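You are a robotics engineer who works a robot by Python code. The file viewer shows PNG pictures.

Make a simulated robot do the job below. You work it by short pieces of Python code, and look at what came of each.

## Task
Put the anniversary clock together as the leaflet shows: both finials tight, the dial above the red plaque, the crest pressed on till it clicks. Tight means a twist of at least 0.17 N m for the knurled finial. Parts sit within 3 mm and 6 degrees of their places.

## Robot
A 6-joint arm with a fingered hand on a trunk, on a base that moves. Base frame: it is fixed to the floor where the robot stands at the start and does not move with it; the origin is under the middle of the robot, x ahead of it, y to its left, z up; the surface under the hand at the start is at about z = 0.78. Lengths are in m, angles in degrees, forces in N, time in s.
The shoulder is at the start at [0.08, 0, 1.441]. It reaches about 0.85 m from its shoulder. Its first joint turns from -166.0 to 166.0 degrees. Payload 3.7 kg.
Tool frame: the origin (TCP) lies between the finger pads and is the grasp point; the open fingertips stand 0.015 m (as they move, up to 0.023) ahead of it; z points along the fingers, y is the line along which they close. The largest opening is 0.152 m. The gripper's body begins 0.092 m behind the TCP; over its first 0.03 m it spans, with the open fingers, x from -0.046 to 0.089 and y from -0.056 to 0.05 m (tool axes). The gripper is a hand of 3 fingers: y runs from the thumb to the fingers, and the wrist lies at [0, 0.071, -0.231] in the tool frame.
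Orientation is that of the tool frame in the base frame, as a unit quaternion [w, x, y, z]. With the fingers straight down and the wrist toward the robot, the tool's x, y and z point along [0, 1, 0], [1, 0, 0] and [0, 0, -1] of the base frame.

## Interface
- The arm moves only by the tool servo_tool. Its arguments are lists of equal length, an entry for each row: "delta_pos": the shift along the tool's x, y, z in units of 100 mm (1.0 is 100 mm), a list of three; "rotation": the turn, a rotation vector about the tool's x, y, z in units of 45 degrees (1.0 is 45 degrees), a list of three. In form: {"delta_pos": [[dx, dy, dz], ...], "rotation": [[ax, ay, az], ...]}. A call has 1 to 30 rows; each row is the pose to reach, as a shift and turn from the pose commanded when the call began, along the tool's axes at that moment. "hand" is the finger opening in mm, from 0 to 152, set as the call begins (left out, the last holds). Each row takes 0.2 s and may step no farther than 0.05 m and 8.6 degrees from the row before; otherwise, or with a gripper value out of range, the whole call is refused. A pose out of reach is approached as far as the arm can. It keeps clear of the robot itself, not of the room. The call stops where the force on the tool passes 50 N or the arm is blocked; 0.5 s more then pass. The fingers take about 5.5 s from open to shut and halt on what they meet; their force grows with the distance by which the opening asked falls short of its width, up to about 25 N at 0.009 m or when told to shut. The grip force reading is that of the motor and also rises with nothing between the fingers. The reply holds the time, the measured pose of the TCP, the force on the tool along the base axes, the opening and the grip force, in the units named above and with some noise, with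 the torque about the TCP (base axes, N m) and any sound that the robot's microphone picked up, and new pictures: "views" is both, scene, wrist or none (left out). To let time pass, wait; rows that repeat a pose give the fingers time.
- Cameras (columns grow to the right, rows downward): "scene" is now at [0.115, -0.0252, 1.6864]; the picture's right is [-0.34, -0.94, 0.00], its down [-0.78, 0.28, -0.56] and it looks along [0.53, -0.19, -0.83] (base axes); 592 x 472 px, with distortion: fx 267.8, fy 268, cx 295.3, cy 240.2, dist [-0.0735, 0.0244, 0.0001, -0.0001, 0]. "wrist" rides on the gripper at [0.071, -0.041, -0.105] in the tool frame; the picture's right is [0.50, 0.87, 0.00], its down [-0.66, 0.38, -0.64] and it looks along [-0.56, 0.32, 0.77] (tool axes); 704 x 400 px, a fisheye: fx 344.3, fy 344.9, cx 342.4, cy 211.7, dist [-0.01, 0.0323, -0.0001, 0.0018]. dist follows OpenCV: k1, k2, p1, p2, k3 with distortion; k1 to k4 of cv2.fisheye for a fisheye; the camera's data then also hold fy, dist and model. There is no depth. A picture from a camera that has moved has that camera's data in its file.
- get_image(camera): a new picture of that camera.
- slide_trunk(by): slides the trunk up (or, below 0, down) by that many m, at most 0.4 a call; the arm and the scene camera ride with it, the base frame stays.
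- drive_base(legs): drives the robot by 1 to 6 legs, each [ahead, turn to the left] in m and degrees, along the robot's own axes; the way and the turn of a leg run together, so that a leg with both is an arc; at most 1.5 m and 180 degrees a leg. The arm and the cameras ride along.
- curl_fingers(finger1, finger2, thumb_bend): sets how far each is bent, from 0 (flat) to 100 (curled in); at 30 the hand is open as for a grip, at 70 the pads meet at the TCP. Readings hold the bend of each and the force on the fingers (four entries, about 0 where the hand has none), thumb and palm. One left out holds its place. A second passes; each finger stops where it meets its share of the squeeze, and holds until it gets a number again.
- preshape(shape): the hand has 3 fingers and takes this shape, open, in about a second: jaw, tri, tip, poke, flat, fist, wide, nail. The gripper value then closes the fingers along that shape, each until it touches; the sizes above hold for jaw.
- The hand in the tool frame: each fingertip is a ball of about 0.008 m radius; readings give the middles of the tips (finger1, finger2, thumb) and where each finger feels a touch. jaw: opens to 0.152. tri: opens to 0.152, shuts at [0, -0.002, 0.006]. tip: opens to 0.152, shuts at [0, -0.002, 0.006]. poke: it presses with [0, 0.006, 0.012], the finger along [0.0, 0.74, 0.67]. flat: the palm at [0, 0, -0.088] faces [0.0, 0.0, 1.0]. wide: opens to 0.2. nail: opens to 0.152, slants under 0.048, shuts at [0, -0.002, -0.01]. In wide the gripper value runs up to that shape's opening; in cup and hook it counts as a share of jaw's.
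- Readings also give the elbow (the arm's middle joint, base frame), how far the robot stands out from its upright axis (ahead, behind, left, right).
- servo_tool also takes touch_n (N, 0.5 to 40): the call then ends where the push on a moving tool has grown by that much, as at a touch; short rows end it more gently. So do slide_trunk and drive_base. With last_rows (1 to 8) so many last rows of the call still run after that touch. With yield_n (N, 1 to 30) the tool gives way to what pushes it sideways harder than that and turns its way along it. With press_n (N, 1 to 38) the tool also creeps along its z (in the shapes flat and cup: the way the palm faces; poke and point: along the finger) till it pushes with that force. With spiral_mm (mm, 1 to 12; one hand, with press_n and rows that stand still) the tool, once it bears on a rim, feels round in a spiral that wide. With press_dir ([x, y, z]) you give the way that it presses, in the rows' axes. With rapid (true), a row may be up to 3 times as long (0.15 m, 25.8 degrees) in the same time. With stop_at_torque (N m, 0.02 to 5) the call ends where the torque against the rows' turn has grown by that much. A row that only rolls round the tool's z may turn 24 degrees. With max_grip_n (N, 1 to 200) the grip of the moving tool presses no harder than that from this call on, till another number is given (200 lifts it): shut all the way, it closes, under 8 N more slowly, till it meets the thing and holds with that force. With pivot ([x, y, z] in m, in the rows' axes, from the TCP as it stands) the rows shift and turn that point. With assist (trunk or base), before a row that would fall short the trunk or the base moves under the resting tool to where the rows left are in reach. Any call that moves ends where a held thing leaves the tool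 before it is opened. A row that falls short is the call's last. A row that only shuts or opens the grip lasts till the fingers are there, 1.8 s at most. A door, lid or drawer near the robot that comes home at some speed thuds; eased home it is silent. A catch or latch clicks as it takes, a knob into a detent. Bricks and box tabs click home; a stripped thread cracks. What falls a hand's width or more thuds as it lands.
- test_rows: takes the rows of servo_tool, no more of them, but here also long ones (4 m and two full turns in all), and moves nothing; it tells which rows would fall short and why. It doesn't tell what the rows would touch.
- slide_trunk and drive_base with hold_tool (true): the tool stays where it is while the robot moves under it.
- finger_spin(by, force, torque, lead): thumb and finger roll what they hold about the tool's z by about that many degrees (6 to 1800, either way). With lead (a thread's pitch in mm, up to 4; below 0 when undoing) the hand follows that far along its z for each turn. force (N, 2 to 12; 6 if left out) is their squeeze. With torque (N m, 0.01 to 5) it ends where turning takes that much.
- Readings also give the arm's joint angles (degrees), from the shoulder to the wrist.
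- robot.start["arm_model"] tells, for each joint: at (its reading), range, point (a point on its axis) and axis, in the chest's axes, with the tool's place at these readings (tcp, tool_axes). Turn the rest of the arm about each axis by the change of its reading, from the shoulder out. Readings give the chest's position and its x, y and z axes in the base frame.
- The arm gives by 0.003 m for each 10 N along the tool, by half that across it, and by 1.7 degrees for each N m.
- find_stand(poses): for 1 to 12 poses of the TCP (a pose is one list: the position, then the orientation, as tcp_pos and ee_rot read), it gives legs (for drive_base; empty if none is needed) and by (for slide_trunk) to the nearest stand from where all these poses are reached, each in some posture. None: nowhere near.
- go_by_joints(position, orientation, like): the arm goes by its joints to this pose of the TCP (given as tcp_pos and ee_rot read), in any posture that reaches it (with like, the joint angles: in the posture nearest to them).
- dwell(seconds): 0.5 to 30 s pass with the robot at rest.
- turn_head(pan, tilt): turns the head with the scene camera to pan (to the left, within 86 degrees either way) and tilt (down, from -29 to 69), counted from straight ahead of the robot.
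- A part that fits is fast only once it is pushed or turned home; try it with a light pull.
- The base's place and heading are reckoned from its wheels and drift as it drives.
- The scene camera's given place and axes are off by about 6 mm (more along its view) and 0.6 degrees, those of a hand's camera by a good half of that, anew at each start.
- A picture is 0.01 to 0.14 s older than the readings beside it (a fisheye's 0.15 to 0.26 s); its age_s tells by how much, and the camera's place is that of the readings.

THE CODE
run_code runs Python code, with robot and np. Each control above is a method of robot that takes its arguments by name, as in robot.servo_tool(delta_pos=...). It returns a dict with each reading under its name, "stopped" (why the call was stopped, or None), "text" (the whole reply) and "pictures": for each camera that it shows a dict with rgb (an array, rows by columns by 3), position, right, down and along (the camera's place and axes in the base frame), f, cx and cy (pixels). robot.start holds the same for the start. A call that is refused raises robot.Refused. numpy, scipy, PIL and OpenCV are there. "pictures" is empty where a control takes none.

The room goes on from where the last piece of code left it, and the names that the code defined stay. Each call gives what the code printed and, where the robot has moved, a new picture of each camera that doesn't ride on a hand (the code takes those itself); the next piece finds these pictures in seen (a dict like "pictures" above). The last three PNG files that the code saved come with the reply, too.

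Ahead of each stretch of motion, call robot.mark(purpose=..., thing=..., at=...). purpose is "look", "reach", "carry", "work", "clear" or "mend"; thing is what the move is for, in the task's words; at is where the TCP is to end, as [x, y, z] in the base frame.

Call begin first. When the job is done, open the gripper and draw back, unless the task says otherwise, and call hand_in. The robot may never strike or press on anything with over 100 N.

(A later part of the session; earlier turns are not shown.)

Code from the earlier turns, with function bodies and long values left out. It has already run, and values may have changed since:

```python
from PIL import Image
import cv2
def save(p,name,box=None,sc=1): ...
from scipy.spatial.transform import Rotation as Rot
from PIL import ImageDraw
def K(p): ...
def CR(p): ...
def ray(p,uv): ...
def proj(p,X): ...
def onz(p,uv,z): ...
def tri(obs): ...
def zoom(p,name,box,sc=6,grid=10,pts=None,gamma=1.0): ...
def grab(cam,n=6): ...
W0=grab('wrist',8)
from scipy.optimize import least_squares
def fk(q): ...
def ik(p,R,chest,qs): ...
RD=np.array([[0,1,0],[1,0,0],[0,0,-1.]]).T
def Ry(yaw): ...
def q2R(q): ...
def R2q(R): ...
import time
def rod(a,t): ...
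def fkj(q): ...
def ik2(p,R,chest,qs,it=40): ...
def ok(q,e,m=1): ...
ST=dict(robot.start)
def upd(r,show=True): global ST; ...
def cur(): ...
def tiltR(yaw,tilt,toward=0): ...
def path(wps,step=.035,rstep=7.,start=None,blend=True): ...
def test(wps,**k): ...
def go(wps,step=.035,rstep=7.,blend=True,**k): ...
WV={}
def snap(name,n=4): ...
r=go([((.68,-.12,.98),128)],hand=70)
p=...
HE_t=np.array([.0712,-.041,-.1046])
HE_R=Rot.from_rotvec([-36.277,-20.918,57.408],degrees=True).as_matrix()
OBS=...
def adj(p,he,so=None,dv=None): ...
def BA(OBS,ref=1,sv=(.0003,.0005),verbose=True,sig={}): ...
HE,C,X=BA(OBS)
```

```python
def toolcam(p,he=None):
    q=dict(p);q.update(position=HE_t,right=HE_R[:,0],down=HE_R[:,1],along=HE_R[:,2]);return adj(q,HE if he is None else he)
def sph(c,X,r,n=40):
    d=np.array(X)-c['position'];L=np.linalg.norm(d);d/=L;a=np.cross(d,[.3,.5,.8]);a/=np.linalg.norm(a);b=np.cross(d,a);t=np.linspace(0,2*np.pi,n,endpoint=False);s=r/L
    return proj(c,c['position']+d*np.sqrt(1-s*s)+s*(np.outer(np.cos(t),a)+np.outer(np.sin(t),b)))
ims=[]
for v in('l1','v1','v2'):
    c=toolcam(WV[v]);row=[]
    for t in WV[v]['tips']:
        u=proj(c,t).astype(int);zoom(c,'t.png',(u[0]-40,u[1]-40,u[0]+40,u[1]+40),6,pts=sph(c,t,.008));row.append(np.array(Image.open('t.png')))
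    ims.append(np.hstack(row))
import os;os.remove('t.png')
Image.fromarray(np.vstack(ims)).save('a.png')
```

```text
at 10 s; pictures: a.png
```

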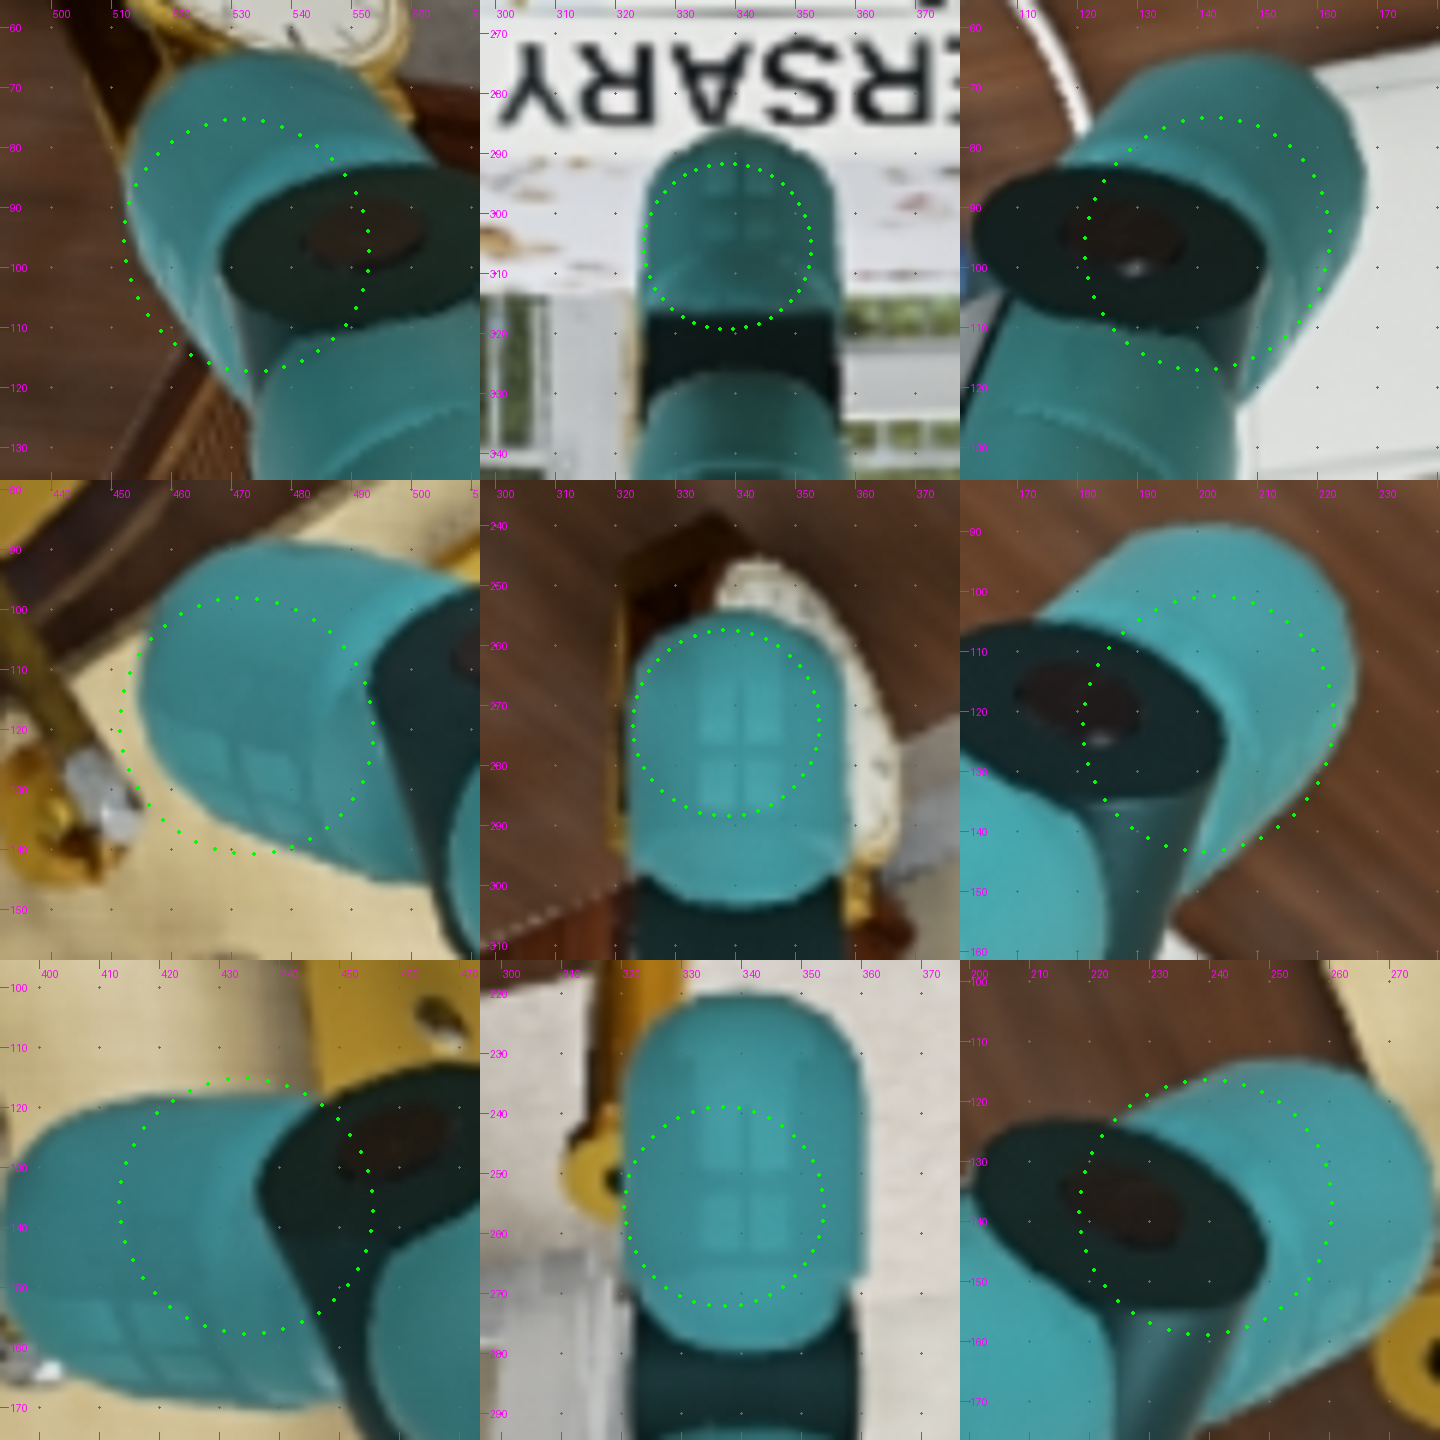

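```python
def onplane(c,uv,P0,n):
    d=ray(c,uv).reshape(-1,3);o=c['position'];X=o+d*(((np.array(P0)-o)@n)/(d@n))[:,None]
    return X[0] if len(X)==1 else X
e1=np.array([.866,.5,0]);n1=np.array([.5,-.866,0]);e3=np.array([0,-1,0.]);n3=np.array([1.,0,0])
def rect(c,O,ex,ey,xr,yr,res):
    xs=np.arange(xr[0],xr[1],res);ys=np.arange(yr[0],yr[1],res);G=np.array(O)+xs[None,:,None]*np.array(ex)+ys[:,None,None]*np.array(ey)
    m=proj(c,G.reshape(-1,3)).reshape(len(ys),len(xs),2).astype(np.float32)
    return np.clip(cv2.remap(np.asarray(c['rgb']).astype(np.float32),m[...,0],m[...,1],cv2.INTER_CUBIC),0,255).astype(np.uint8)
def rgrid(a,xr,yr,res,g=.01):
    im=Image.fromarray(a);d=ImageDraw.Draw(im)
    for x in np.arange(np.ceil(xr[0]/g)*g,xr[1],g):
        d.text(((x-xr[0])/res,0),'%.0f'%(x*1e3),fill=(255,0,255))
        for y in np.arange(np.ceil(yr[0]/g)*g,yr[1],g):
            U=(x-xr[0])/res;V=(y-yr[0])/res;d.ellipse([U-1,V-1,U+1,V+1],fill=(255,0,255))
    for y in np.arange(np.ceil(yr[0]/g)*g,yr[1],g): d.text((0,(y-yr[0])/res-5),'%.0f'%(y*1e3),fill=(255,0,255))
    return np.array(im)
rows=[]
for e in(e1,e3):
    rows.append(np.hstack([rgrid(rect(toolcam(WV[v],np.zeros(6)),(0,0,0),e,(0,0,1),(0,.12),(-.07,.05),.00025),(0,.12),(-.07,.05),.00025) for v in('l1','v1','v2')]))
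Image.fromarray(np.vstack(rows)).save('a.png')
c=toolcam(WV['v2'],np.zeros(6))
for v,a,b in[('l1',[(552,94),(579,165)],[(128,95),(104,165.5)]),('v1',[(517.5,106),(578.5,165)],[(180,117.7),(95.5,165.7)]),('v2',[(459,126),(537,167)],[(225,138),(129,166.5)])]:
    A=onplane(c,a,n1*.01,n1);B=onplane(c,b,n3*.01,n3)
    print(v,np.c_[A@e1,A[:,2]].ravel(),np.c_[B@e3,B[:,2]].ravel())
print(ST['bend'])
```

```text
l1 [ 0.085  -0.008   0.0734 -0.0429] [ 0.0856 -0.0096  0.0735 -0.0432]
v1 [ 0.0722 -0.0063  0.0733 -0.0428] [ 0.0655 -0.0096  0.0753 -0.0445]
v2 [ 0.0512 -0.0029  0.0637 -0.0372] [ 0.049  -0.0097  0.0678 -0.0398]
[52.0, 52.0, 52.0]
at 10 s; pictures: a.png
```

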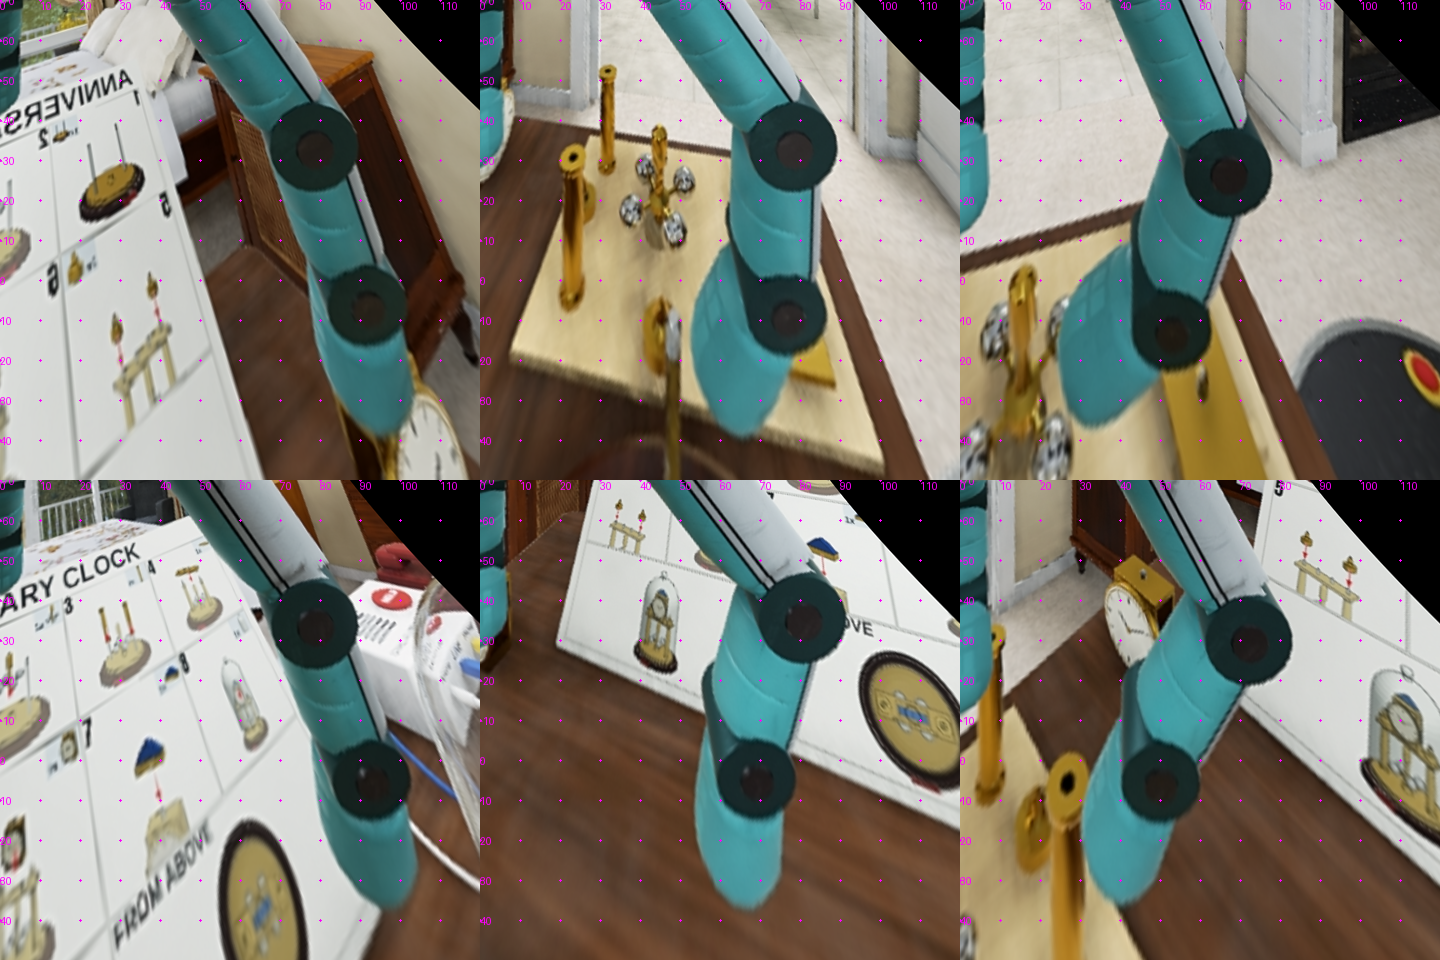

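```python
STAND=1
def snap(name,n=4):
    p=grab('wrist',n);R=CR(p)@HE_R.T;p['R']=R;p['tcp']=p['position']-R@HE_t;p['tcp_read']=cur()[0];p['tips']=np.array(ST['fingertips']);p['stand']=STAND;WV[name]=p
    print(name,'tcp(cam)',p['tcp'],np.round(Rot.from_matrix(R@RD.T).as_euler('zyx',degrees=True),2));return p
def now():
    p=robot.get_image(camera='wrist')['pictures']['wrist'];R=CR(p)@HE_R.T;return p['position']-R@HE_t,R
def go(wps,step=.035,rstep=7.,blend=True,**k):
    return upd(robot.servo_tool(**path(wps,step,rstep,start=now(),blend=blend),**k))
r=go([((.676,-.04,.925),125)],hand=40)
p=snap('v3');save(p,'a.png',None,2);print(r['fingertips'])
def fing(v,name='b.png',he=None):
    Image.fromarray(np.hstack([rgrid(rect(toolcam(WV[v],he),(0,0,0),e,(0,0,1),(-.02,.1),(-.07,.05),.0002),(-.02,.1),(-.07,.05),.0002) for e in(e1,e3)])).save(name)
fing('v3',he=np.zeros(6))
zoom(p,'c.png',(170,0,570,250),4)
```

```text
t 11.5 p [0.6776, -0.0418, 0.925] yaw/tilt [125.3  -0.   -0.5] F [0.4, -0.1, 0.5] T [0.01, 0.02, 0.02] w 0.0368 gf 0.1 q [-2.4, 14.8, 0.0, 90.5, -33.4, -82.3, -125.2] chz 1.4414  
    joints allow a turn about the tool's z of : [60.0, -40.0]
v3 tcp(cam) [ 0.6758 -0.0425  0.9256] [125.25   0.07  -0.37]
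[[0.0188, 0.0101, 0.004], [-0.0179, 0.0102, 0.0041], [0.0001, -0.0239, 0.0049]]
at 12 s; pictures: scene, a.png, b.png, c.png
```

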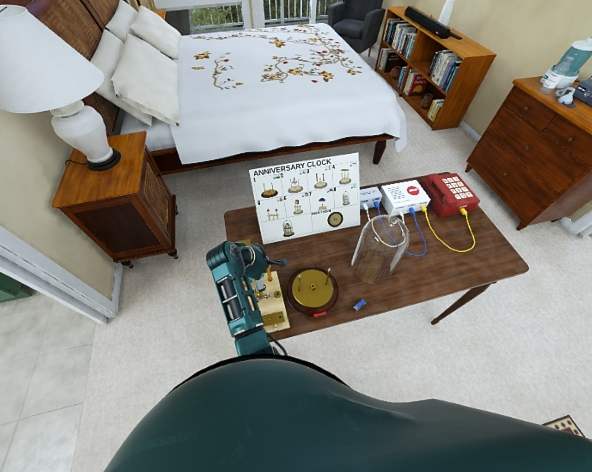

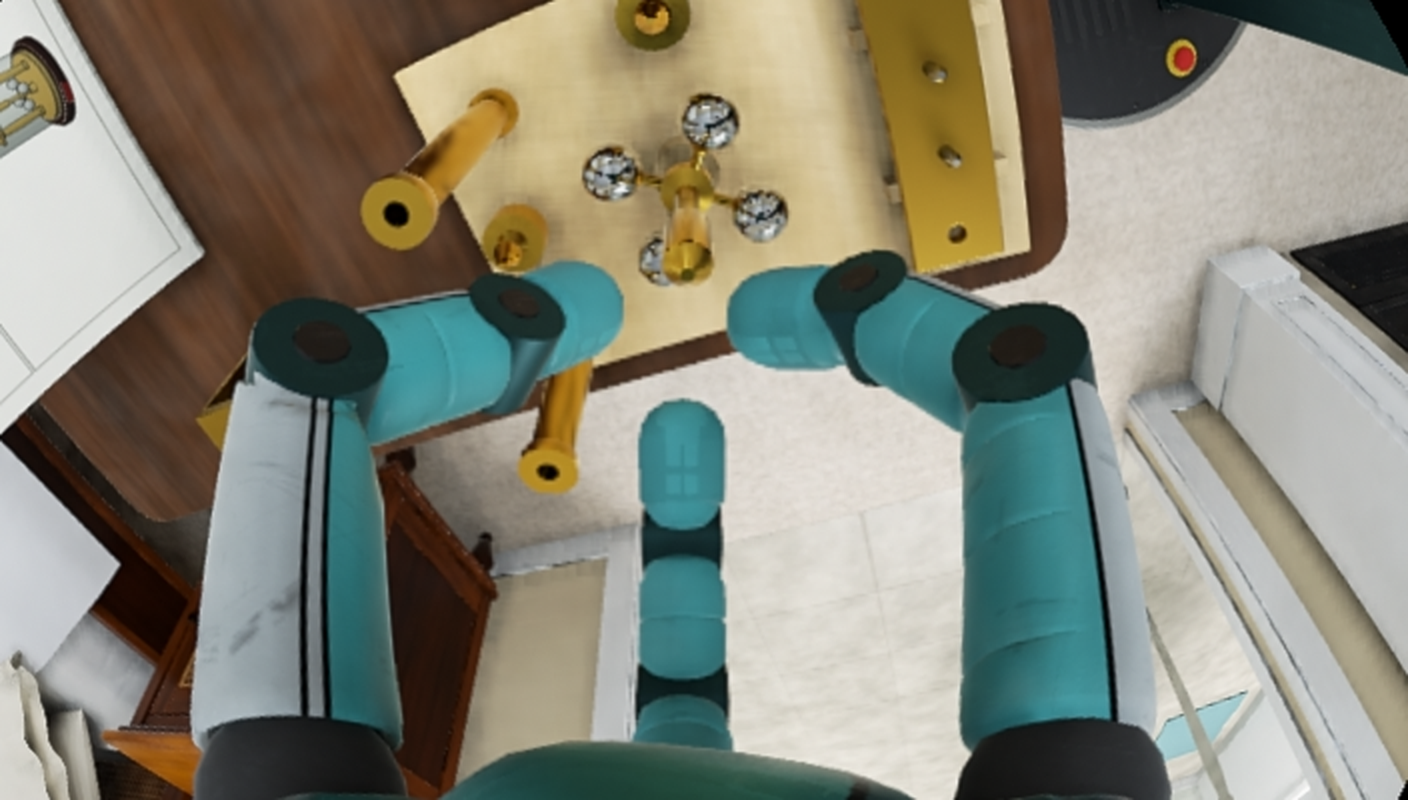

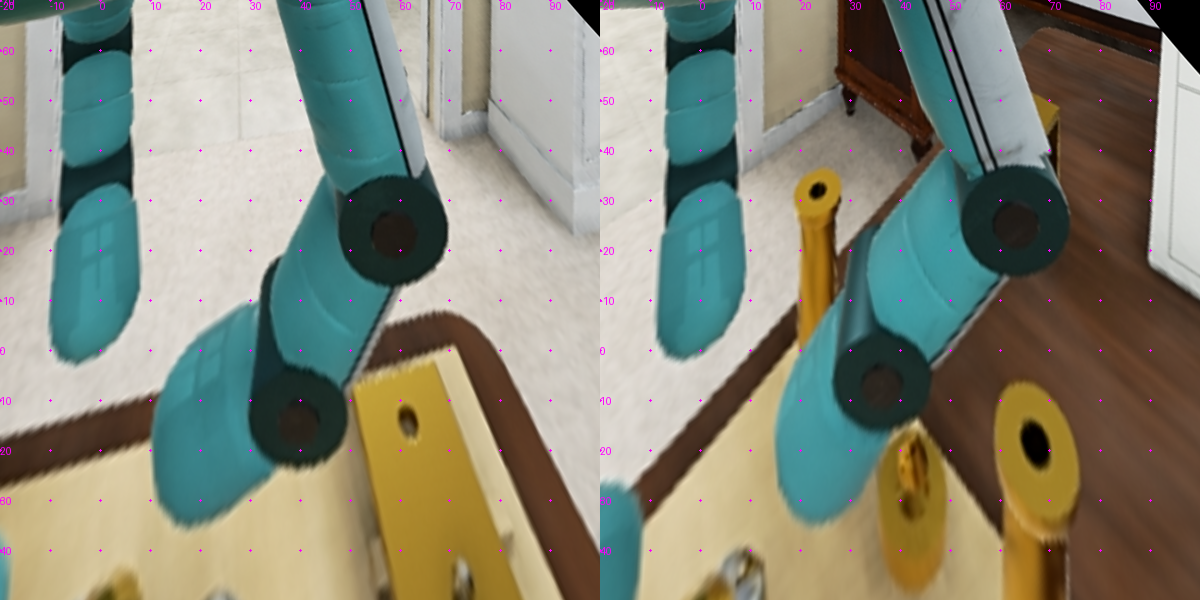

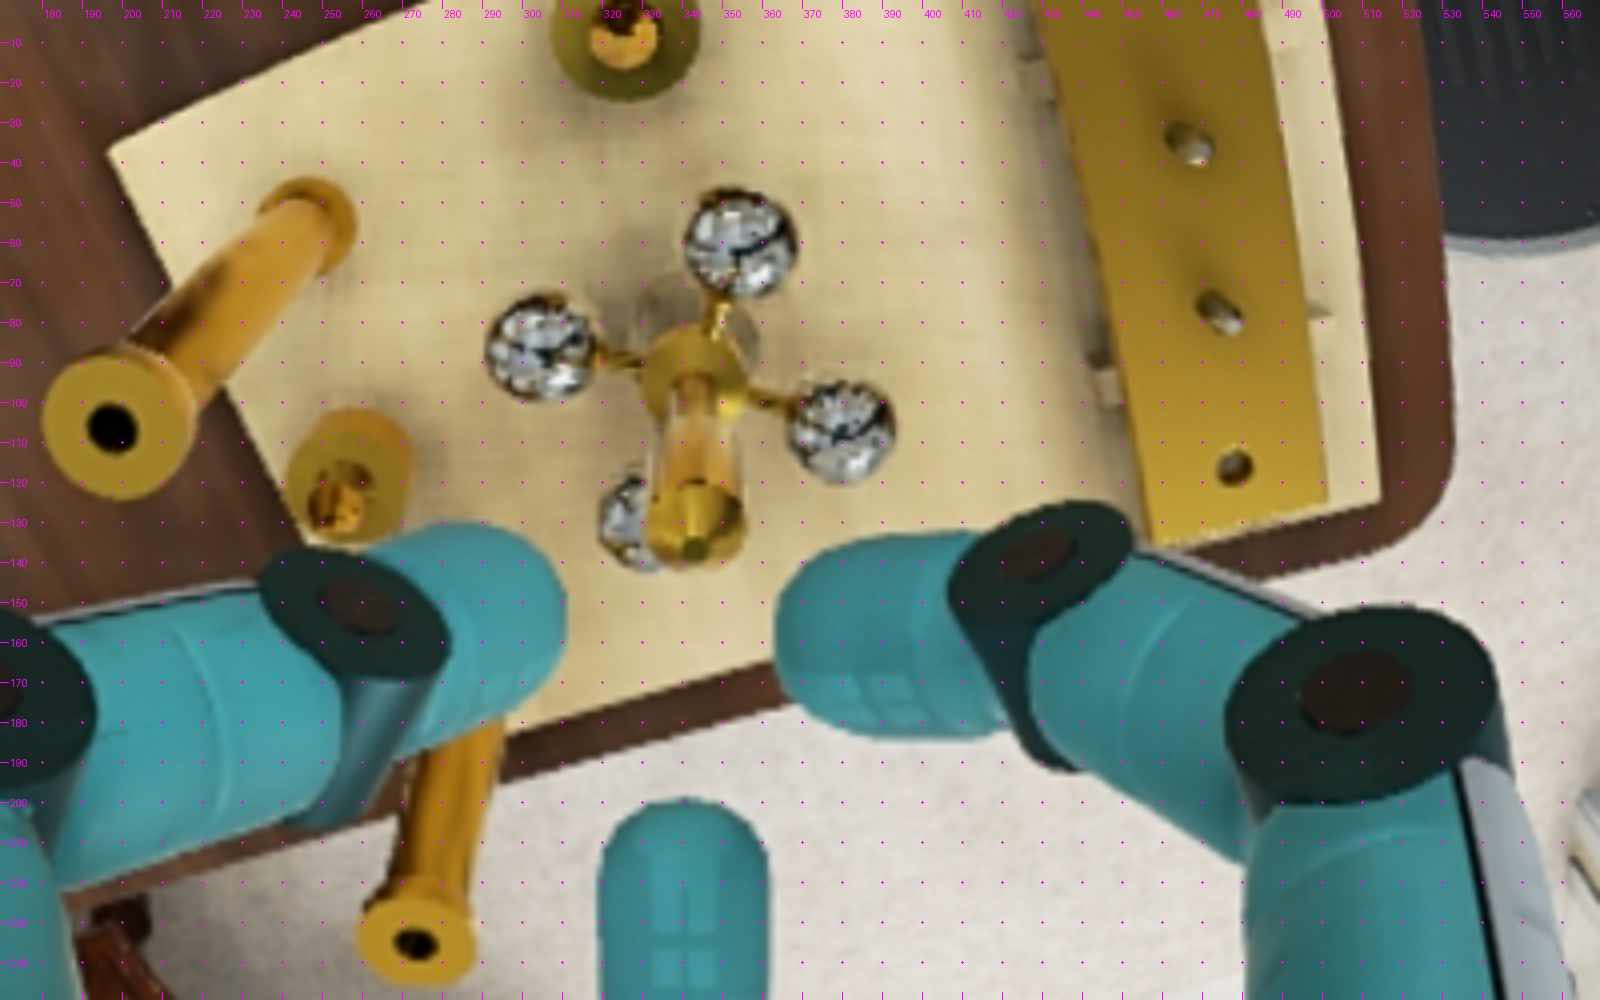

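```python
def addobs(v,**k):
    for n,uv in k.items(): OBS.setdefault(n,{})[v]=uv
addobs('v3',colRtop=(197.5,106.3),colLtop=(273.4,235.3),b1=(354.7,60.3),b2=(380,107),b3=(304.8,86.5),trayFR=(195.5,37.3),leafBL=(101.5,126.5))
def handmask(p):
    a=np.asarray(p['rgb']).astype(np.float32);m=((a[...,1]>a[...,0]*1.2+3)&(a[...,2]>a[...,0]*1.15+3)).astype(np.uint8)
    m=cv2.morphologyEx(m,cv2.MORPH_OPEN,np.ones((3,3),np.uint8));m=cv2.dilate(m,np.ones((21,21),np.uint8))
    for y in range(135,400):
        l=np.where(m[y,:300])[0];r=np.where(m[y,390:])[0]+390
        if len(l): m[y,max(0,l[0]-(55 if y>165 else 15)):l[-1]]=1
        if len(r): m[y,r[0]:r[-1]+25]=1
    m[350:]=1;yy,xx=np.mgrid[:400,:704];m[np.hypot(xx-342,yy-212)>385]=1;m[:8]=1;m[:,:8]=1;m[:,-8:]=1
    return m
def gray(p):
    if '_g' not in p:
        a=np.asarray(p['rgb']).astype(np.float32);g=np.log(a.mean(2)+15)*100;p['_g']=cv2.GaussianBlur(g,(0,0),.7);p['_m']=handmask(p)
    return p['_g']
yy,xx=np.mgrid[-9:10,-9:10];OFF=np.c_[xx.ravel(),yy.ravel()].astype(float)
yy,xx=np.mgrid[-15:16,-15:16];OFF2=np.c_[xx.ravel(),yy.ravel()].astype(float)
def automatch(a,others,C,planes,nmax=220):
    A=C[a];g=gray(WV[a]);m=WV[a]['_m'];mm=(1-m).copy();mm[:10]=0;mm[:,:10]=0;mm[:,-10:]=0
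    cs=cv2.goodFeaturesToTrack(g,nmax*2,.0003,12,mask=mm,blockSize=9)[:,0];out={}
    for c in cs:
        x,y=int(c[0]),int(c[1]);T=g[y-9:y+10,x-9:x+10];D=ray(A,c+OFF2);best=None
        for pn,(P0,n,inside) in planes.items():
            s=((np.array(P0)-A['position'])@n)/(D@n)
            if s.min()<0 or s.max()>4:continue
            Xs=A['position']+D*s[:,None]
            if not inside(Xs[len(Xs)//2]):continue
            o={};sc=0
            for b in others:
                gb=gray(WV[b]);uv=proj(C[b],Xs);uc=uv[len(uv)//2]
                if not(8<uc[0]<695 and 8<uc[1]<390) or WV[b]['_m'][int(uc[1]),int(uc[0])]:continue
                uv=uv.reshape(31,31,2).astype(np.float32);J=np.c_[uv[15,16]-uv[15,15],uv[16,15]-uv[15,15]];sv=np.linalg.svd(J)[1]
                if sv[0]>1.8 or sv[1]<.55:continue
                Wb=cv2.remap(gb,uv[...,0],uv[...,1],cv2.INTER_CUBIC,borderMode=cv2.BORDER_REPLICATE);N=cv2.matchTemplate(Wb,T,cv2.TM_CCOEFF_NORMED);j,i=np.unravel_index(N.argmax(),N.shape)
                if N[j,i]<.9 or i in(0,12) or j in(0,12):continue
                H=np.array([[N[j,i+1]-2*N[j,i]+N[j,i-1],(N[j+1,i+1]-N[j+1,i-1]-N[j-1,i+1]+N[j-1,i-1])/4],[0,N[j+1,i]-2*N[j,i]+N[j-1,i]]]);H[1,0]=H[0,1]
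                gr=np.array([N[j,i+1]-N[j,i-1],N[j+1,i]-N[j-1,i]])/2;ev=np.linalg.eigvalsh(-H)
                if ev[0]<.02 or (1-N[j,i])/ev[0]>1.2:continue
                d=np.linalg.solve(-H,gr)
                if abs(d).max()>1:continue
                o[b]=tuple(proj(C[b],onplane(A,c+d+[i-6,j-6],P0,n)));sc+=N[j,i]
            if o and(best is None or sc>best[0]):best=(sc,o,pn)
        if best: out['_%s_%s_%d_%d'%(best[2],a,x,y)]={a:tuple(c),**best[1]}
    return out
HE,C,X=BA(OBS,verbose=False)
lf=[tri([(C[v],uv) for v,uv in o.items()])[0] for o in(dict(l0=(445,131),v1=(289,234),l1=(458.5,50)),dict(l1=(216.5,91.5),v1=(69.5,100),l0=(260.3,161.7)),dict(l0=(443,306),l1=(463,289)))]
print(lf);nl=np.cross(lf[1]-lf[0],lf[2]-lf[0]);nl/=np.linalg.norm(nl);print(nl)
ez=np.array([0,0,1.])
PL=dict(table=((0,0,.775),ez,lambda X:.45<X[0]<1.1 and -1.1<X[1]<.08),floor=((0,0,0),ez,lambda X:True),leaf=(lf[0],nl,lambda X:.77<X[2]<1.1 and -.55<X[1]<-.09))
t=time.time();AUTO={}
for a in C: AUTO.update(automatch(a,[b for b in C if b!=a],C,PL))
from collections import Counter
print(len(AUTO),Counter(tuple(k.split('_')[1:3]) for k in AUTO),time.time()-t)
HE,C,X=BA({**OBS,**AUTO},sv=(.0007,.001))
Z=np.array([X[k] for k in X if k.startswith('_table')]);print(np.percentile(Z[:,2],[10,25,50,75,90]),time.time()-t)
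```

```text
he mm [ 1.4306  5.6888 -0.2754] +- [1.2856 1.6397 1.221 ] deg [ 0.1894  0.5388 -0.2503] +- [0.1389 0.1428 0.1445] stands [-4.6934 -2.8949  2.5241]
  l0 14 med 0.33 [-0.03  0.24  0.08] [ 0.02  -0.005  0.014]
  l1 1 med 0.55 [-0.05 -0.07 -0.06] [-0.005  0.006 -0.002]
  v1 16 med 0.33 [-0.42  0.26 -0.  ] [0.008 0.016 0.017]
  v2 12 med 0.34 [ 0.08 -0.29 -0.26] [-0.019  0.001 -0.004]
  v3 7 med 0.25 [0.41 0.1  0.33] [ 0.006 -0.018 -0.001]
  w0 4 med 0.7 [ 0.01 -0.25 -0.09] [-0.019  0.005 -0.013]
[array([ 0.8992, -0.1068,  0.7728]), array([ 0.8911, -0.4257,  0.8174]), array([ 1.0887, -0.1127,  1.0381])]
[-0.8085  0.1015  0.5797]
466 Counter({('leaf', 'l1'): 77, ('leaf', 'l0'): 60, ('floor', 'v3'): 53, ('floor', 'v2'): 42, ('leaf', 'v1'): 29, ('floor', 'v1'): 29, ('table', 'l0'): 28, ('leaf', 'w0'): 28, ('table', 'v1'): 27, ('table', 'w0'): 26, ('leaf', 'v2'): 15, ('table', 'v2'): 15, ('table', 'l1'): 10, ('table', 'v3'): 9, ('floor', 'l0'): 7, ('leaf', 'v3'): 7, ('floor', 'l1'): 4}) 6.562224388122559
he mm [0.1935 4.531  1.6328] +- [0.6523 1.3614 1.0693] deg [0.1959 0.0048 0.3785] +- [0.043  0.1077 0.0934] stands [-6.4211 -0.3212  1.4988]
  l0 260 med 0.09 [ 0.02  1.24 -0.4 ] [-0.068 -0.033  0.004]
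  l1 243 med 0.08 [ 0.59 -1.28 -3.46] [ 0.151  0.018 -0.047]
  v1 243 med 0.08 [-1.84  0.56  0.68] [ 0.034 -0.05   0.106]
  v2 215 med 0.07 [0.34 1.19 0.11] [-0.243  0.107 -0.191]
  v3 170 med 0.07 [ 1.04 -0.47  2.02] [ 0.155 -0.068  0.149]
  w0 157 med 0.08 [-0.14 -1.25  1.06] [-0.049  0.031  0.002]
cup [ 0.6375 -0.2228  0.813 ] {'w0': [0.3, -0.2], 'l0': [-0.1, -0.1], 'v1': [-0.1, -0.0]}
rodRbot [ 0.6313 -0.2737  0.8015] {'w0': [0.3, 0.2], 'l0': [-0.1, -0.3]}
rodRtop [ 0.6327 -0.2742  0.9213] {'w0': [0.6, 0.3], 'l0': [-0.2, -0.4]}
rodLtop [ 0.6436 -0.1718  0.922 ] {'l0': [-0.2, -0.4], 'v1': [0.5, 0.3], 'v2': [-0.4, -0.1]}
rodLbot [ 0.6428 -0.1713  0.8014] {'l0': [0.1, 0.1], 'v1': [-0.0, -0.1]}
colRtop [ 0.735  -0.089   0.8793] {'l0': [-0.1, 0.2], 'v1': [0.0, -0.2], 'v2': [0.0, -0.0], 'v3': [0.0, 0.1]}
colLtop [0.7462 0.0043 0.8779] {'v1': [-0.2, -0.2], 'v2': [0.3, 0.2], 'v3': [-0.1, -0.0]}
b1 [ 0.6608 -0.0565  0.8104] {'l0': [-0.5, 0.1], 'v1': [0.0, -0.5], 'v2': [0.4, 0.5], 'v3': [-0.2, 0.1]}
b2 [ 0.6584 -0.0185  0.8103] {'l0': [0.0, -0.0], 'v1': [0.2, -0.1], 'v3': [-0.2, 0.0]}
b3 [ 0.6991 -0.0534  0.8085] {'l0': [-0.1, 0.4], 'v1': [-0.1, -0.4], 'v2': [0.2, -0.2], 'v3': [0.1, 0.3]}
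b4 [ 0.6983 -0.0139  0.8058] {'l0': [0.1, 0.1], 'v1': [-0.6, 0.2], 'v2': [0.5, -0.1]}
trayFR [ 0.7626 -0.1229  0.7752] {'l0': [-0.1, -0.4], 'v1': [0.1, 0.5], 'v2': [-0.6, 0.2], 'v3': [0.3, -0.4]}
trayNR [ 0.5379 -0.099   0.7787] {'v1': [-0.1, 0.0], 'v2': [0.1, 0.0]}
trayFL [0.7789 0.0308 0.7757] {'v1': [-0.1, 0.1], 'v2': [0.1, -0.0]}
plc [ 0.5592 -0.0901  0.7955] {'v1': [0.2, -0.0], 'v2': [-0.2, -0.0]}
stud [ 0.8805 -0.0331  0.8547] {'l0': [-0.1, -0.1], 'v2': [0.0, 0.1]}
leafBL [ 0.9014 -0.1106  0.7715] {'w0': [0.0, -0.3], 'l0': [0.0, 0.3], 'v1': [-0.0, 0.0], 'l1': [-0.1, 0.3], 'v3': [0.3, -0.2]}
pendtop [ 0.6781 -0.0399  0.8687] {'v1': [-0.2, 0.1], 'v2': [0.2, -0.0]}
fin1tip [ 0.6638 -0.0946  0.81  ] {'l0': [0.3, 0.2], 'v1': [-0.1, -0.2]}
[0.7676 0.7681 0.7692 0.7719 0.7762] 8.508760213851929
at 12 s; pictures: none, as the robot has not moved
```

```python
p=snap('v3b',8)
d=np.abs(p['rgb']-WV['v3']['rgb']).mean(2);print(d.mean(),d.max(),p['age_s'],WV['v3']['age_s'])
Z=np.array([X[k] for k in X if k.startswith('_floor')]);print('floor',np.percentile(Z[:,2],[10,25,50,75,90]))
Z=np.array([X[k] for k in X if k.startswith('_table')]);Z=Z[abs(Z[:,2]-.7685)<.002];print(len(Z),np.linalg.lstsq(np.c_[Z[:,:2]-[.65,-.2],np.ones(len(Z))],Z[:,2],rcond=None)[0])
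c=toolcam(p,np.zeros(6))
zoom(c,'a.png',(220,110,470,280),6,pts=np.vstack([sph(c,t,.008) for t in p['tips']]+[proj(c,[(0,0,z) for z in np.arange(-.02,.08,.01)])]))
c=toolcam(p)
zoom(c,'b.png',(220,110,470,280),6,pts=np.vstack([sph(c,t,.008) for t in p['tips']]+[proj(c,[(0,0,z) for z in np.arange(-.02,.08,.01)])]))
```

```text
v3b tcp(cam) [ 0.6758 -0.0425  0.9256] [125.25   0.07  -0.37]
4.937110558712121 10.083333333333334 0.236 0.236
floor [-0.0528 -0.0258 -0.0197  0.0094  0.1439]
74 [-0.0027 -0.0003  0.7689]
at 12 s; pictures: a.png, b.png
```

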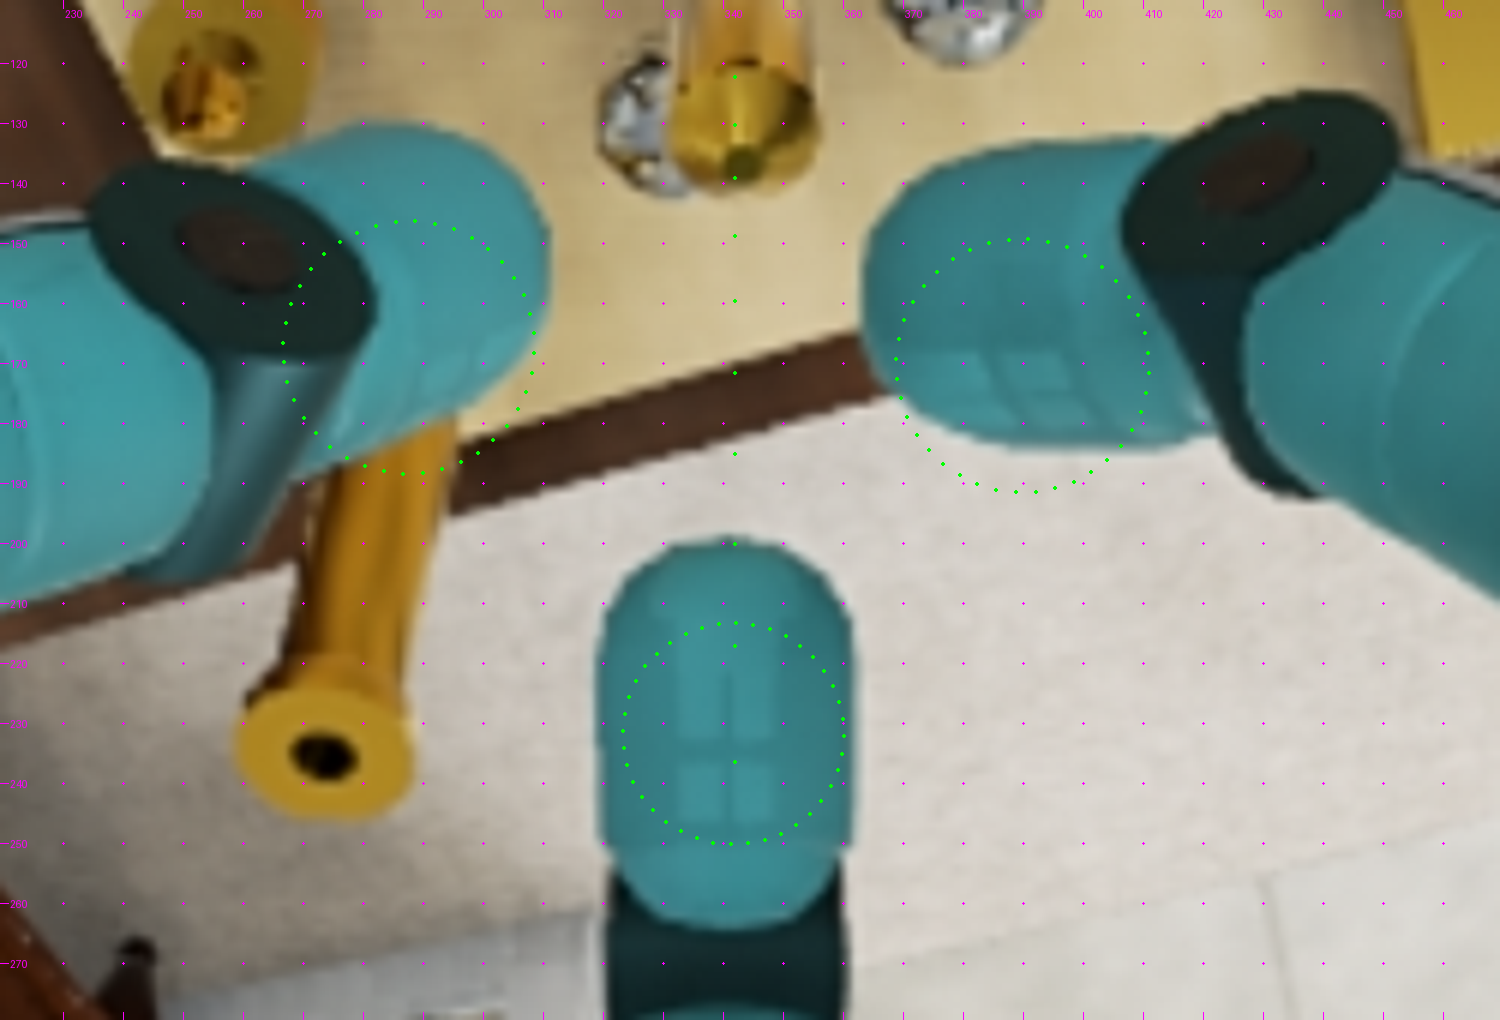

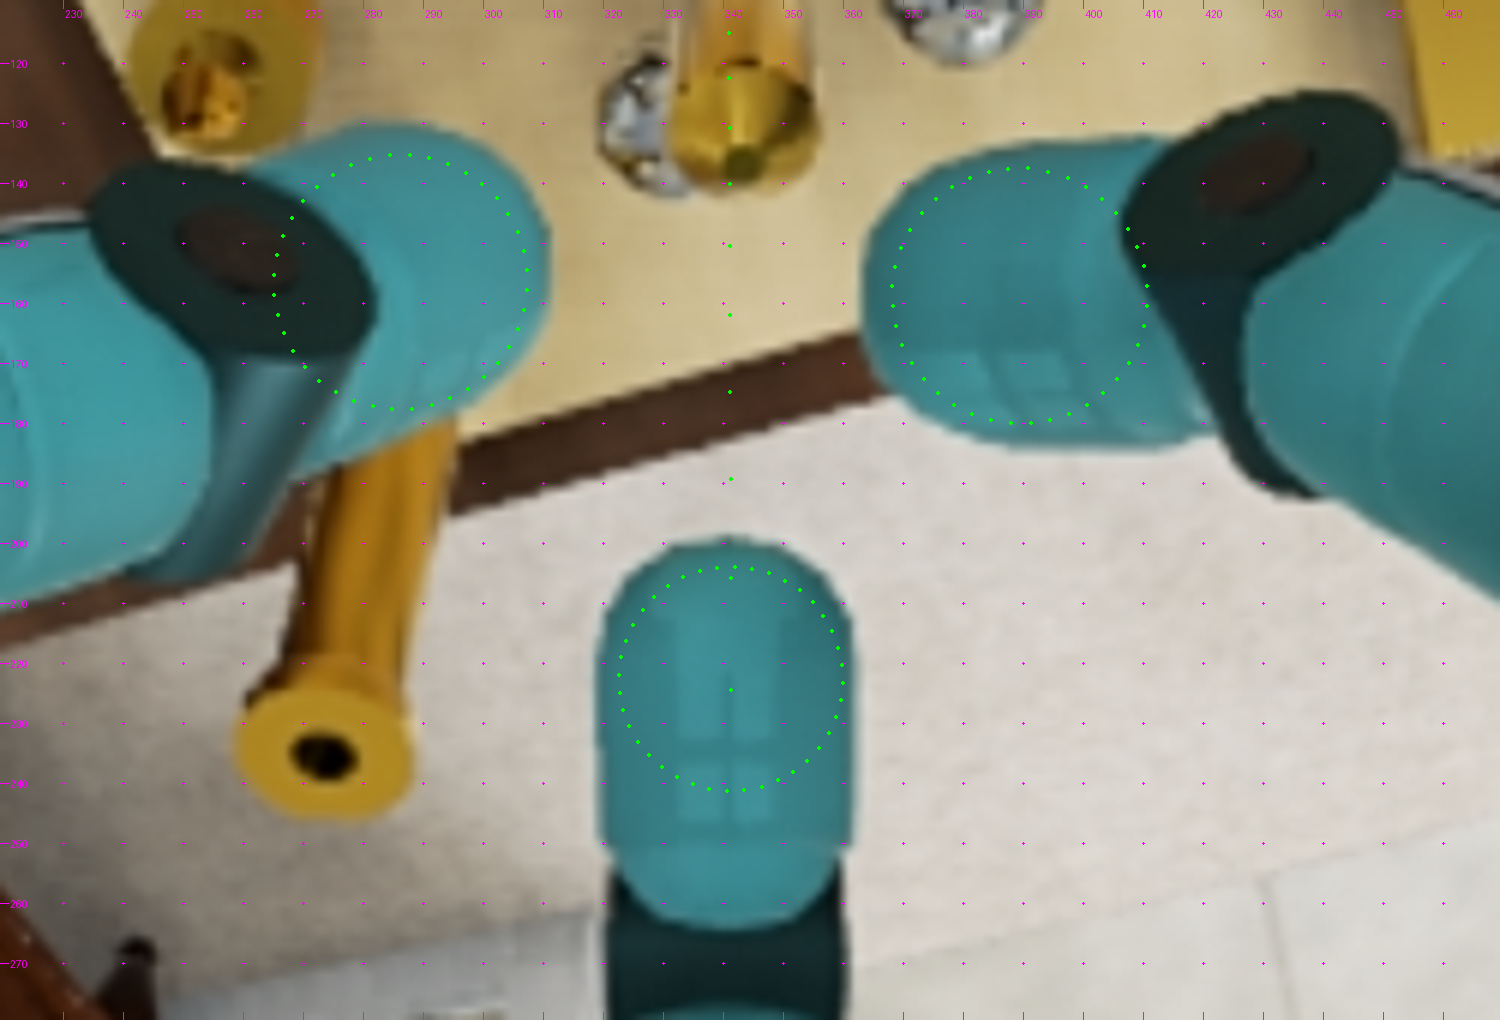

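```python
del WV['v3b']
TIPO=[(WV['v3']['tips'][i],uv) for i,uv in enumerate([(387.5,158.5),(340.5,220.7),(286.3,154.5)])]+[(WV['l1']['tips'][i],uv) for i,uv in enumerate([(537,89),(340.6,302.5),(144,88.5)])]
TIPX=np.array([t[0] for t in TIPO]);TIPU=np.array([t[1] for t in TIPO])
def BA(OBS,ref=1,sv=(.0012,.0025),verbose=True,sig={},Xp=None,tipw=1.5):
    views=sorted({v for o in OBS.values() for v in o});stands=sorted({WV[v]['stand'] for v in views}-{ref});names=[n for n in OBS if len(OBS[n])>1]
    ns=len(stands);nv=len(views)
    per={v:([i for i,n in enumerate(names) if v in OBS[n]],np.array([OBS[n][v] for n in names if v in OBS[n]],float)) for v in views}
    loc={v:(ray(WV[v],per[v][1]).reshape(-1,3))@CR(WV[v]) for v in views}
    wt=np.array([1/sig.get(n,.15 if n[0]=='_' else .4) for n in names])
    fl=tb=[]
    if Xp:
        def near(pre,tol):
            ii=np.array([i for i,n in enumerate(names) if n.startswith(pre) and n in Xp]);z=np.array([Xp[names[i]][2] for i in ii]);m=z[np.argmax((abs(z[:,None]-z)<tol).sum(1))];return ii[abs(z-m)<tol]
        fl=near('_floor',.012);tb=near('_table',.0015)
    def cams(x):
        return {v:adj(WV[v],x[:6],None if WV[v]['stand']==ref else x[6+3*stands.index(WV[v]['stand']):][:3],x[6+3*ns+6*i:][:6]) for i,v in enumerate(views)}
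    def pts(C):
        X=None
        for it in range(2):
            A=np.zeros((len(names),3,3))+1e-9*np.eye(3);b=np.zeros((len(names),3))
            for v in views:
                ii=per[v][0];d=loc[v]@CR(C[v]).T;M=np.eye(3)-d[:,:,None]*d[:,None,:]
                if X is not None:M=M/np.sum((X[ii]-C[v]['position'])**2,1)[:,None,None]
                A[ii]+=M;b[ii]+=M@C[v]['position']
            X=np.linalg.solve(A,b[:,:,None])[:,:,0]
        return X
    pri=np.r_[[.003]*3,[.006]*3,[.005,.005,.005]*ns,([sv[0]]*3+[sv[1]]*3)*nv]
    def f(x):
        C=cams(x*pri);X=pts(C)
        e=np.concatenate([((proj(C[v],X[per[v][0]]).reshape(-1,2)-per[v][1])*wt[per[v][0],None]).ravel() for v in views])
        if Xp: e=np.r_[e,(X[tb,2]-X[tb,2].mean())/.001]
        e=np.sign(e)*np.sqrt(4*np.log1p(e*e/4))
        if Xp: e=np.r_[e,X[fl,2].mean()/.003]
        return np.r_[e,x,(proj(toolcam(WV['v3'],(x*pri)[:6]),TIPX)-TIPU).ravel()/tipw]
    r=least_squares(f,np.zeros(len(pri)),max_nfev=40);x=r.x*pri;C=cams(x);X=pts(C)
    sd=np.sqrt(np.diag(np.linalg.inv(r.jac.T@r.jac)))*pri
    print('he mm',x[:3]*1e3,'+-',sd[:3]*1e3,'deg',np.degrees(x[3:6]),'+-',np.degrees(sd[3:6]),'stands',x[6:6+3*ns]*1e3,'floor',len(fl),X[fl,2].mean() if Xp else 0,'table',X[tb,2].mean() if Xp else 0)
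    for i,v in enumerate(views):
        e=proj(C[v],X[per[v][0]]).reshape(-1,2)-per[v][1];d=x[6+3*ns+6*i:][:6]
        print(' ',v,len(e),'med',np.round(np.median(np.linalg.norm(e,axis=1)),2),np.round(d[:3]*1e3,2),np.round(np.degrees(d[3:]),3))
    if verbose:
        for i,n in enumerate(names):
            if n[0]!='_':print(n,X[i],{v:np.round(proj(C[v],X[i])-OBS[n][v],1).tolist() for v in OBS[n]})
    return x[:6],C,dict(zip(names,X))
print(np.sort([round(X[k][2],3) for k in X if k.startswith('_floor')]))
addobs('v3',pendtop=(343.2,136.7));addobs('v2',pendtop=(378.2,186));addobs('v1',pendtop=(482.7,222.8))
HE,C,X=BA({**OBS,**AUTO},Xp=X)
def side(v,P,xr,zr,res=.0002):
    c=C[v] if isinstance(v,str) else v;d=np.array([P[0],P[1],0])-c['position'];d[2]=0;d/=np.linalg.norm(d);ex=np.cross(d,ez)
    return rgrid(rect(c,(P[0],P[1],0),ex,-ez,xr,(-zr[1],-zr[0]),res),xr,(-zr[1],-zr[0]),res)
Pp=(X['b2']+X['b3'])/2
Image.fromarray(np.hstack([side(v,Pp,(-.04,.04),(.75,.91)) for v in('l0','v1','v2','v3')])).save('a.png')
```

```text
[-0.23  -0.213 -0.091 -0.083 -0.079 -0.077 -0.076 -0.074 -0.073 -0.072 -0.058 -0.057 -0.056 -0.053 -0.052 -0.051 -0.05  -0.048 -0.044 -0.044 -0.043 -0.041
 -0.041 -0.036 -0.035 -0.031 -0.029 -0.029 -0.029 -0.028 -0.028 -0.028 -0.027 -0.026 -0.026 -0.026 -0.025 -0.025 -0.025 -0.025 -0.025 -0.024 -0.024 -0.024
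 -0.024 -0.024 -0.024 -0.024 -0.024 -0.024 -0.024 -0.024 -0.023 -0.023 -0.023 -0.023 -0.023 -0.022 -0.022 -0.022 -0.022 -0.022 -0.021 -0.021 -0.021 -0.02
 -0.02  -0.02  -0.019 -0.019 -0.019 -0.019 -0.019 -0.019 -0.019 -0.019 -0.018 -0.018 -0.018 -0.017 -0.017 -0.017 -0.017 -0.017 -0.017 -0.016 -0.016 -0.015
 -0.015 -0.015 -0.015 -0.015 -0.014 -0.014 -0.012 -0.011 -0.004  0.001  0.003  0.004  0.008  0.011  0.012  0.025  0.027  0.034  0.042  0.045  0.048  0.058
  0.07   0.072  0.087  0.089  0.091  0.092  0.092  0.098  0.108  0.117  0.14   0.147  0.227  0.229  0.233  0.348  0.371  0.375  0.382  0.405  0.425  0.445
  0.47   0.734  0.823]
he mm [0.4014 5.4359 1.1494] +- [0.3654 0.312  0.5765] deg [0.2286 0.079  0.1482] +- [0.0693 0.1246 0.1133] stands [-2.2408  0.7493  1.5655] floor 71 -0.0024478710093969835 table 0.7748219872059781
  l0 260 med 0.09 [-0.51  0.44 -1.05] [-0.053 -0.08   0.012]
  l1 243 med 0.08 [ 1.11 -0.75 -4.05] [ 0.2   -0.033 -0.004]
  v1 243 med 0.08 [-1.69  1.78  0.7 ] [ 0.017 -0.02   0.11 ]
  v2 215 med 0.07 [0.11 1.13 0.38] [-0.323  0.2   -0.217]
  v3 171 med 0.06 [ 0.58 -2.21  2.96] [0.096 0.014 0.136]
  w0 157 med 0.07 [ 0.38 -0.4   1.45] [-0.134  0.123  0.   ]
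cup [ 0.6374 -0.2226  0.8191] {'w0': [0.1, -0.2], 'l0': [-0.3, -0.1], 'v1': [-0.0, 0.1]}
rodRbot [ 0.6319 -0.2726  0.8071] {'w0': [0.3, 0.2], 'l0': [-0.1, -0.2]}
rodRtop [ 0.6339 -0.2729  0.9247] {'w0': [0.3, 0.1], 'l0': [-0.1, -0.2]}
rodLtop [ 0.6432 -0.1722  0.9257] {'l0': [-0.4, -0.5], 'v1': [0.5, 0.5], 'v2': [-0.4, -0.2]}
rodLbot [ 0.6424 -0.1721  0.8073] {'l0': [0.0, 0.0], 'v1': [-0.0, -0.0]}
colRtop [ 0.7327 -0.0907  0.8839] {'l0': [-0.1, 0.3], 'v1': [-0.0, -0.1], 'v2': [-0.0, -0.2], 'v3': [0.1, 0.1]}
colLtop [0.7433 0.0008 0.8825] {'v1': [-0.2, -0.1], 'v2': [0.3, 0.2], 'v3': [-0.1, -0.0]}
b1 [ 0.6597 -0.0592  0.816 ] {'l0': [-0.5, 0.1], 'v1': [-0.0, -0.4], 'v2': [0.4, 0.4], 'v3': [-0.1, 0.1]}
b2 [ 0.6572 -0.0218  0.8158] {'l0': [0.0, -0.0], 'v1': [0.1, -0.1], 'v3': [-0.1, 0.0]}
b3 [ 0.6973 -0.0559  0.8142] {'l0': [-0.1, 0.5], 'v1': [-0.2, -0.3], 'v2': [0.2, -0.2], 'v3': [0.1, 0.3]}
b4 [ 0.6964 -0.0171  0.8115] {'l0': [0.1, 0.0], 'v1': [-0.6, 0.3], 'v2': [0.5, -0.2]}
trayFR [ 0.76   -0.1241  0.7816] {'l0': [-0.1, -0.4], 'v1': [0.1, 0.6], 'v2': [-0.6, 0.1], 'v3': [0.4, -0.4]}
trayNR [ 0.5388 -0.1011  0.7842] {'v1': [-0.1, 0.0], 'v2': [0.1, 0.0]}
trayFL [0.7754 0.0269 0.7819] {'v1': [-0.1, 0.1], 'v2': [0.1, -0.1]}
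plc [ 0.5598 -0.0921  0.8007] {'v1': [0.2, -0.0], 'v2': [-0.2, -0.0]}
stud [ 0.8756 -0.0352  0.8594] {'l0': [-0.1, -0.0], 'v2': [0.0, 0.0]}
leafBL [ 0.8963 -0.1115  0.7779] {'w0': [0.1, -0.2], 'l0': [0.1, 0.4], 'v1': [-0.0, -0.0], 'l1': [-0.2, 0.3], 'v3': [0.3, -0.2]}
pendtop [ 0.6778 -0.0377  0.8725] {'v1': [-0.3, -0.3], 'v2': [0.3, 0.7], 'v3': [-0.1, -0.3]}
fin1tip [ 0.6628 -0.0966  0.8157] {'l0': [0.2, 0.1], 'v1': [-0.1, -0.2]}
at 12 s; pictures: a.png
```

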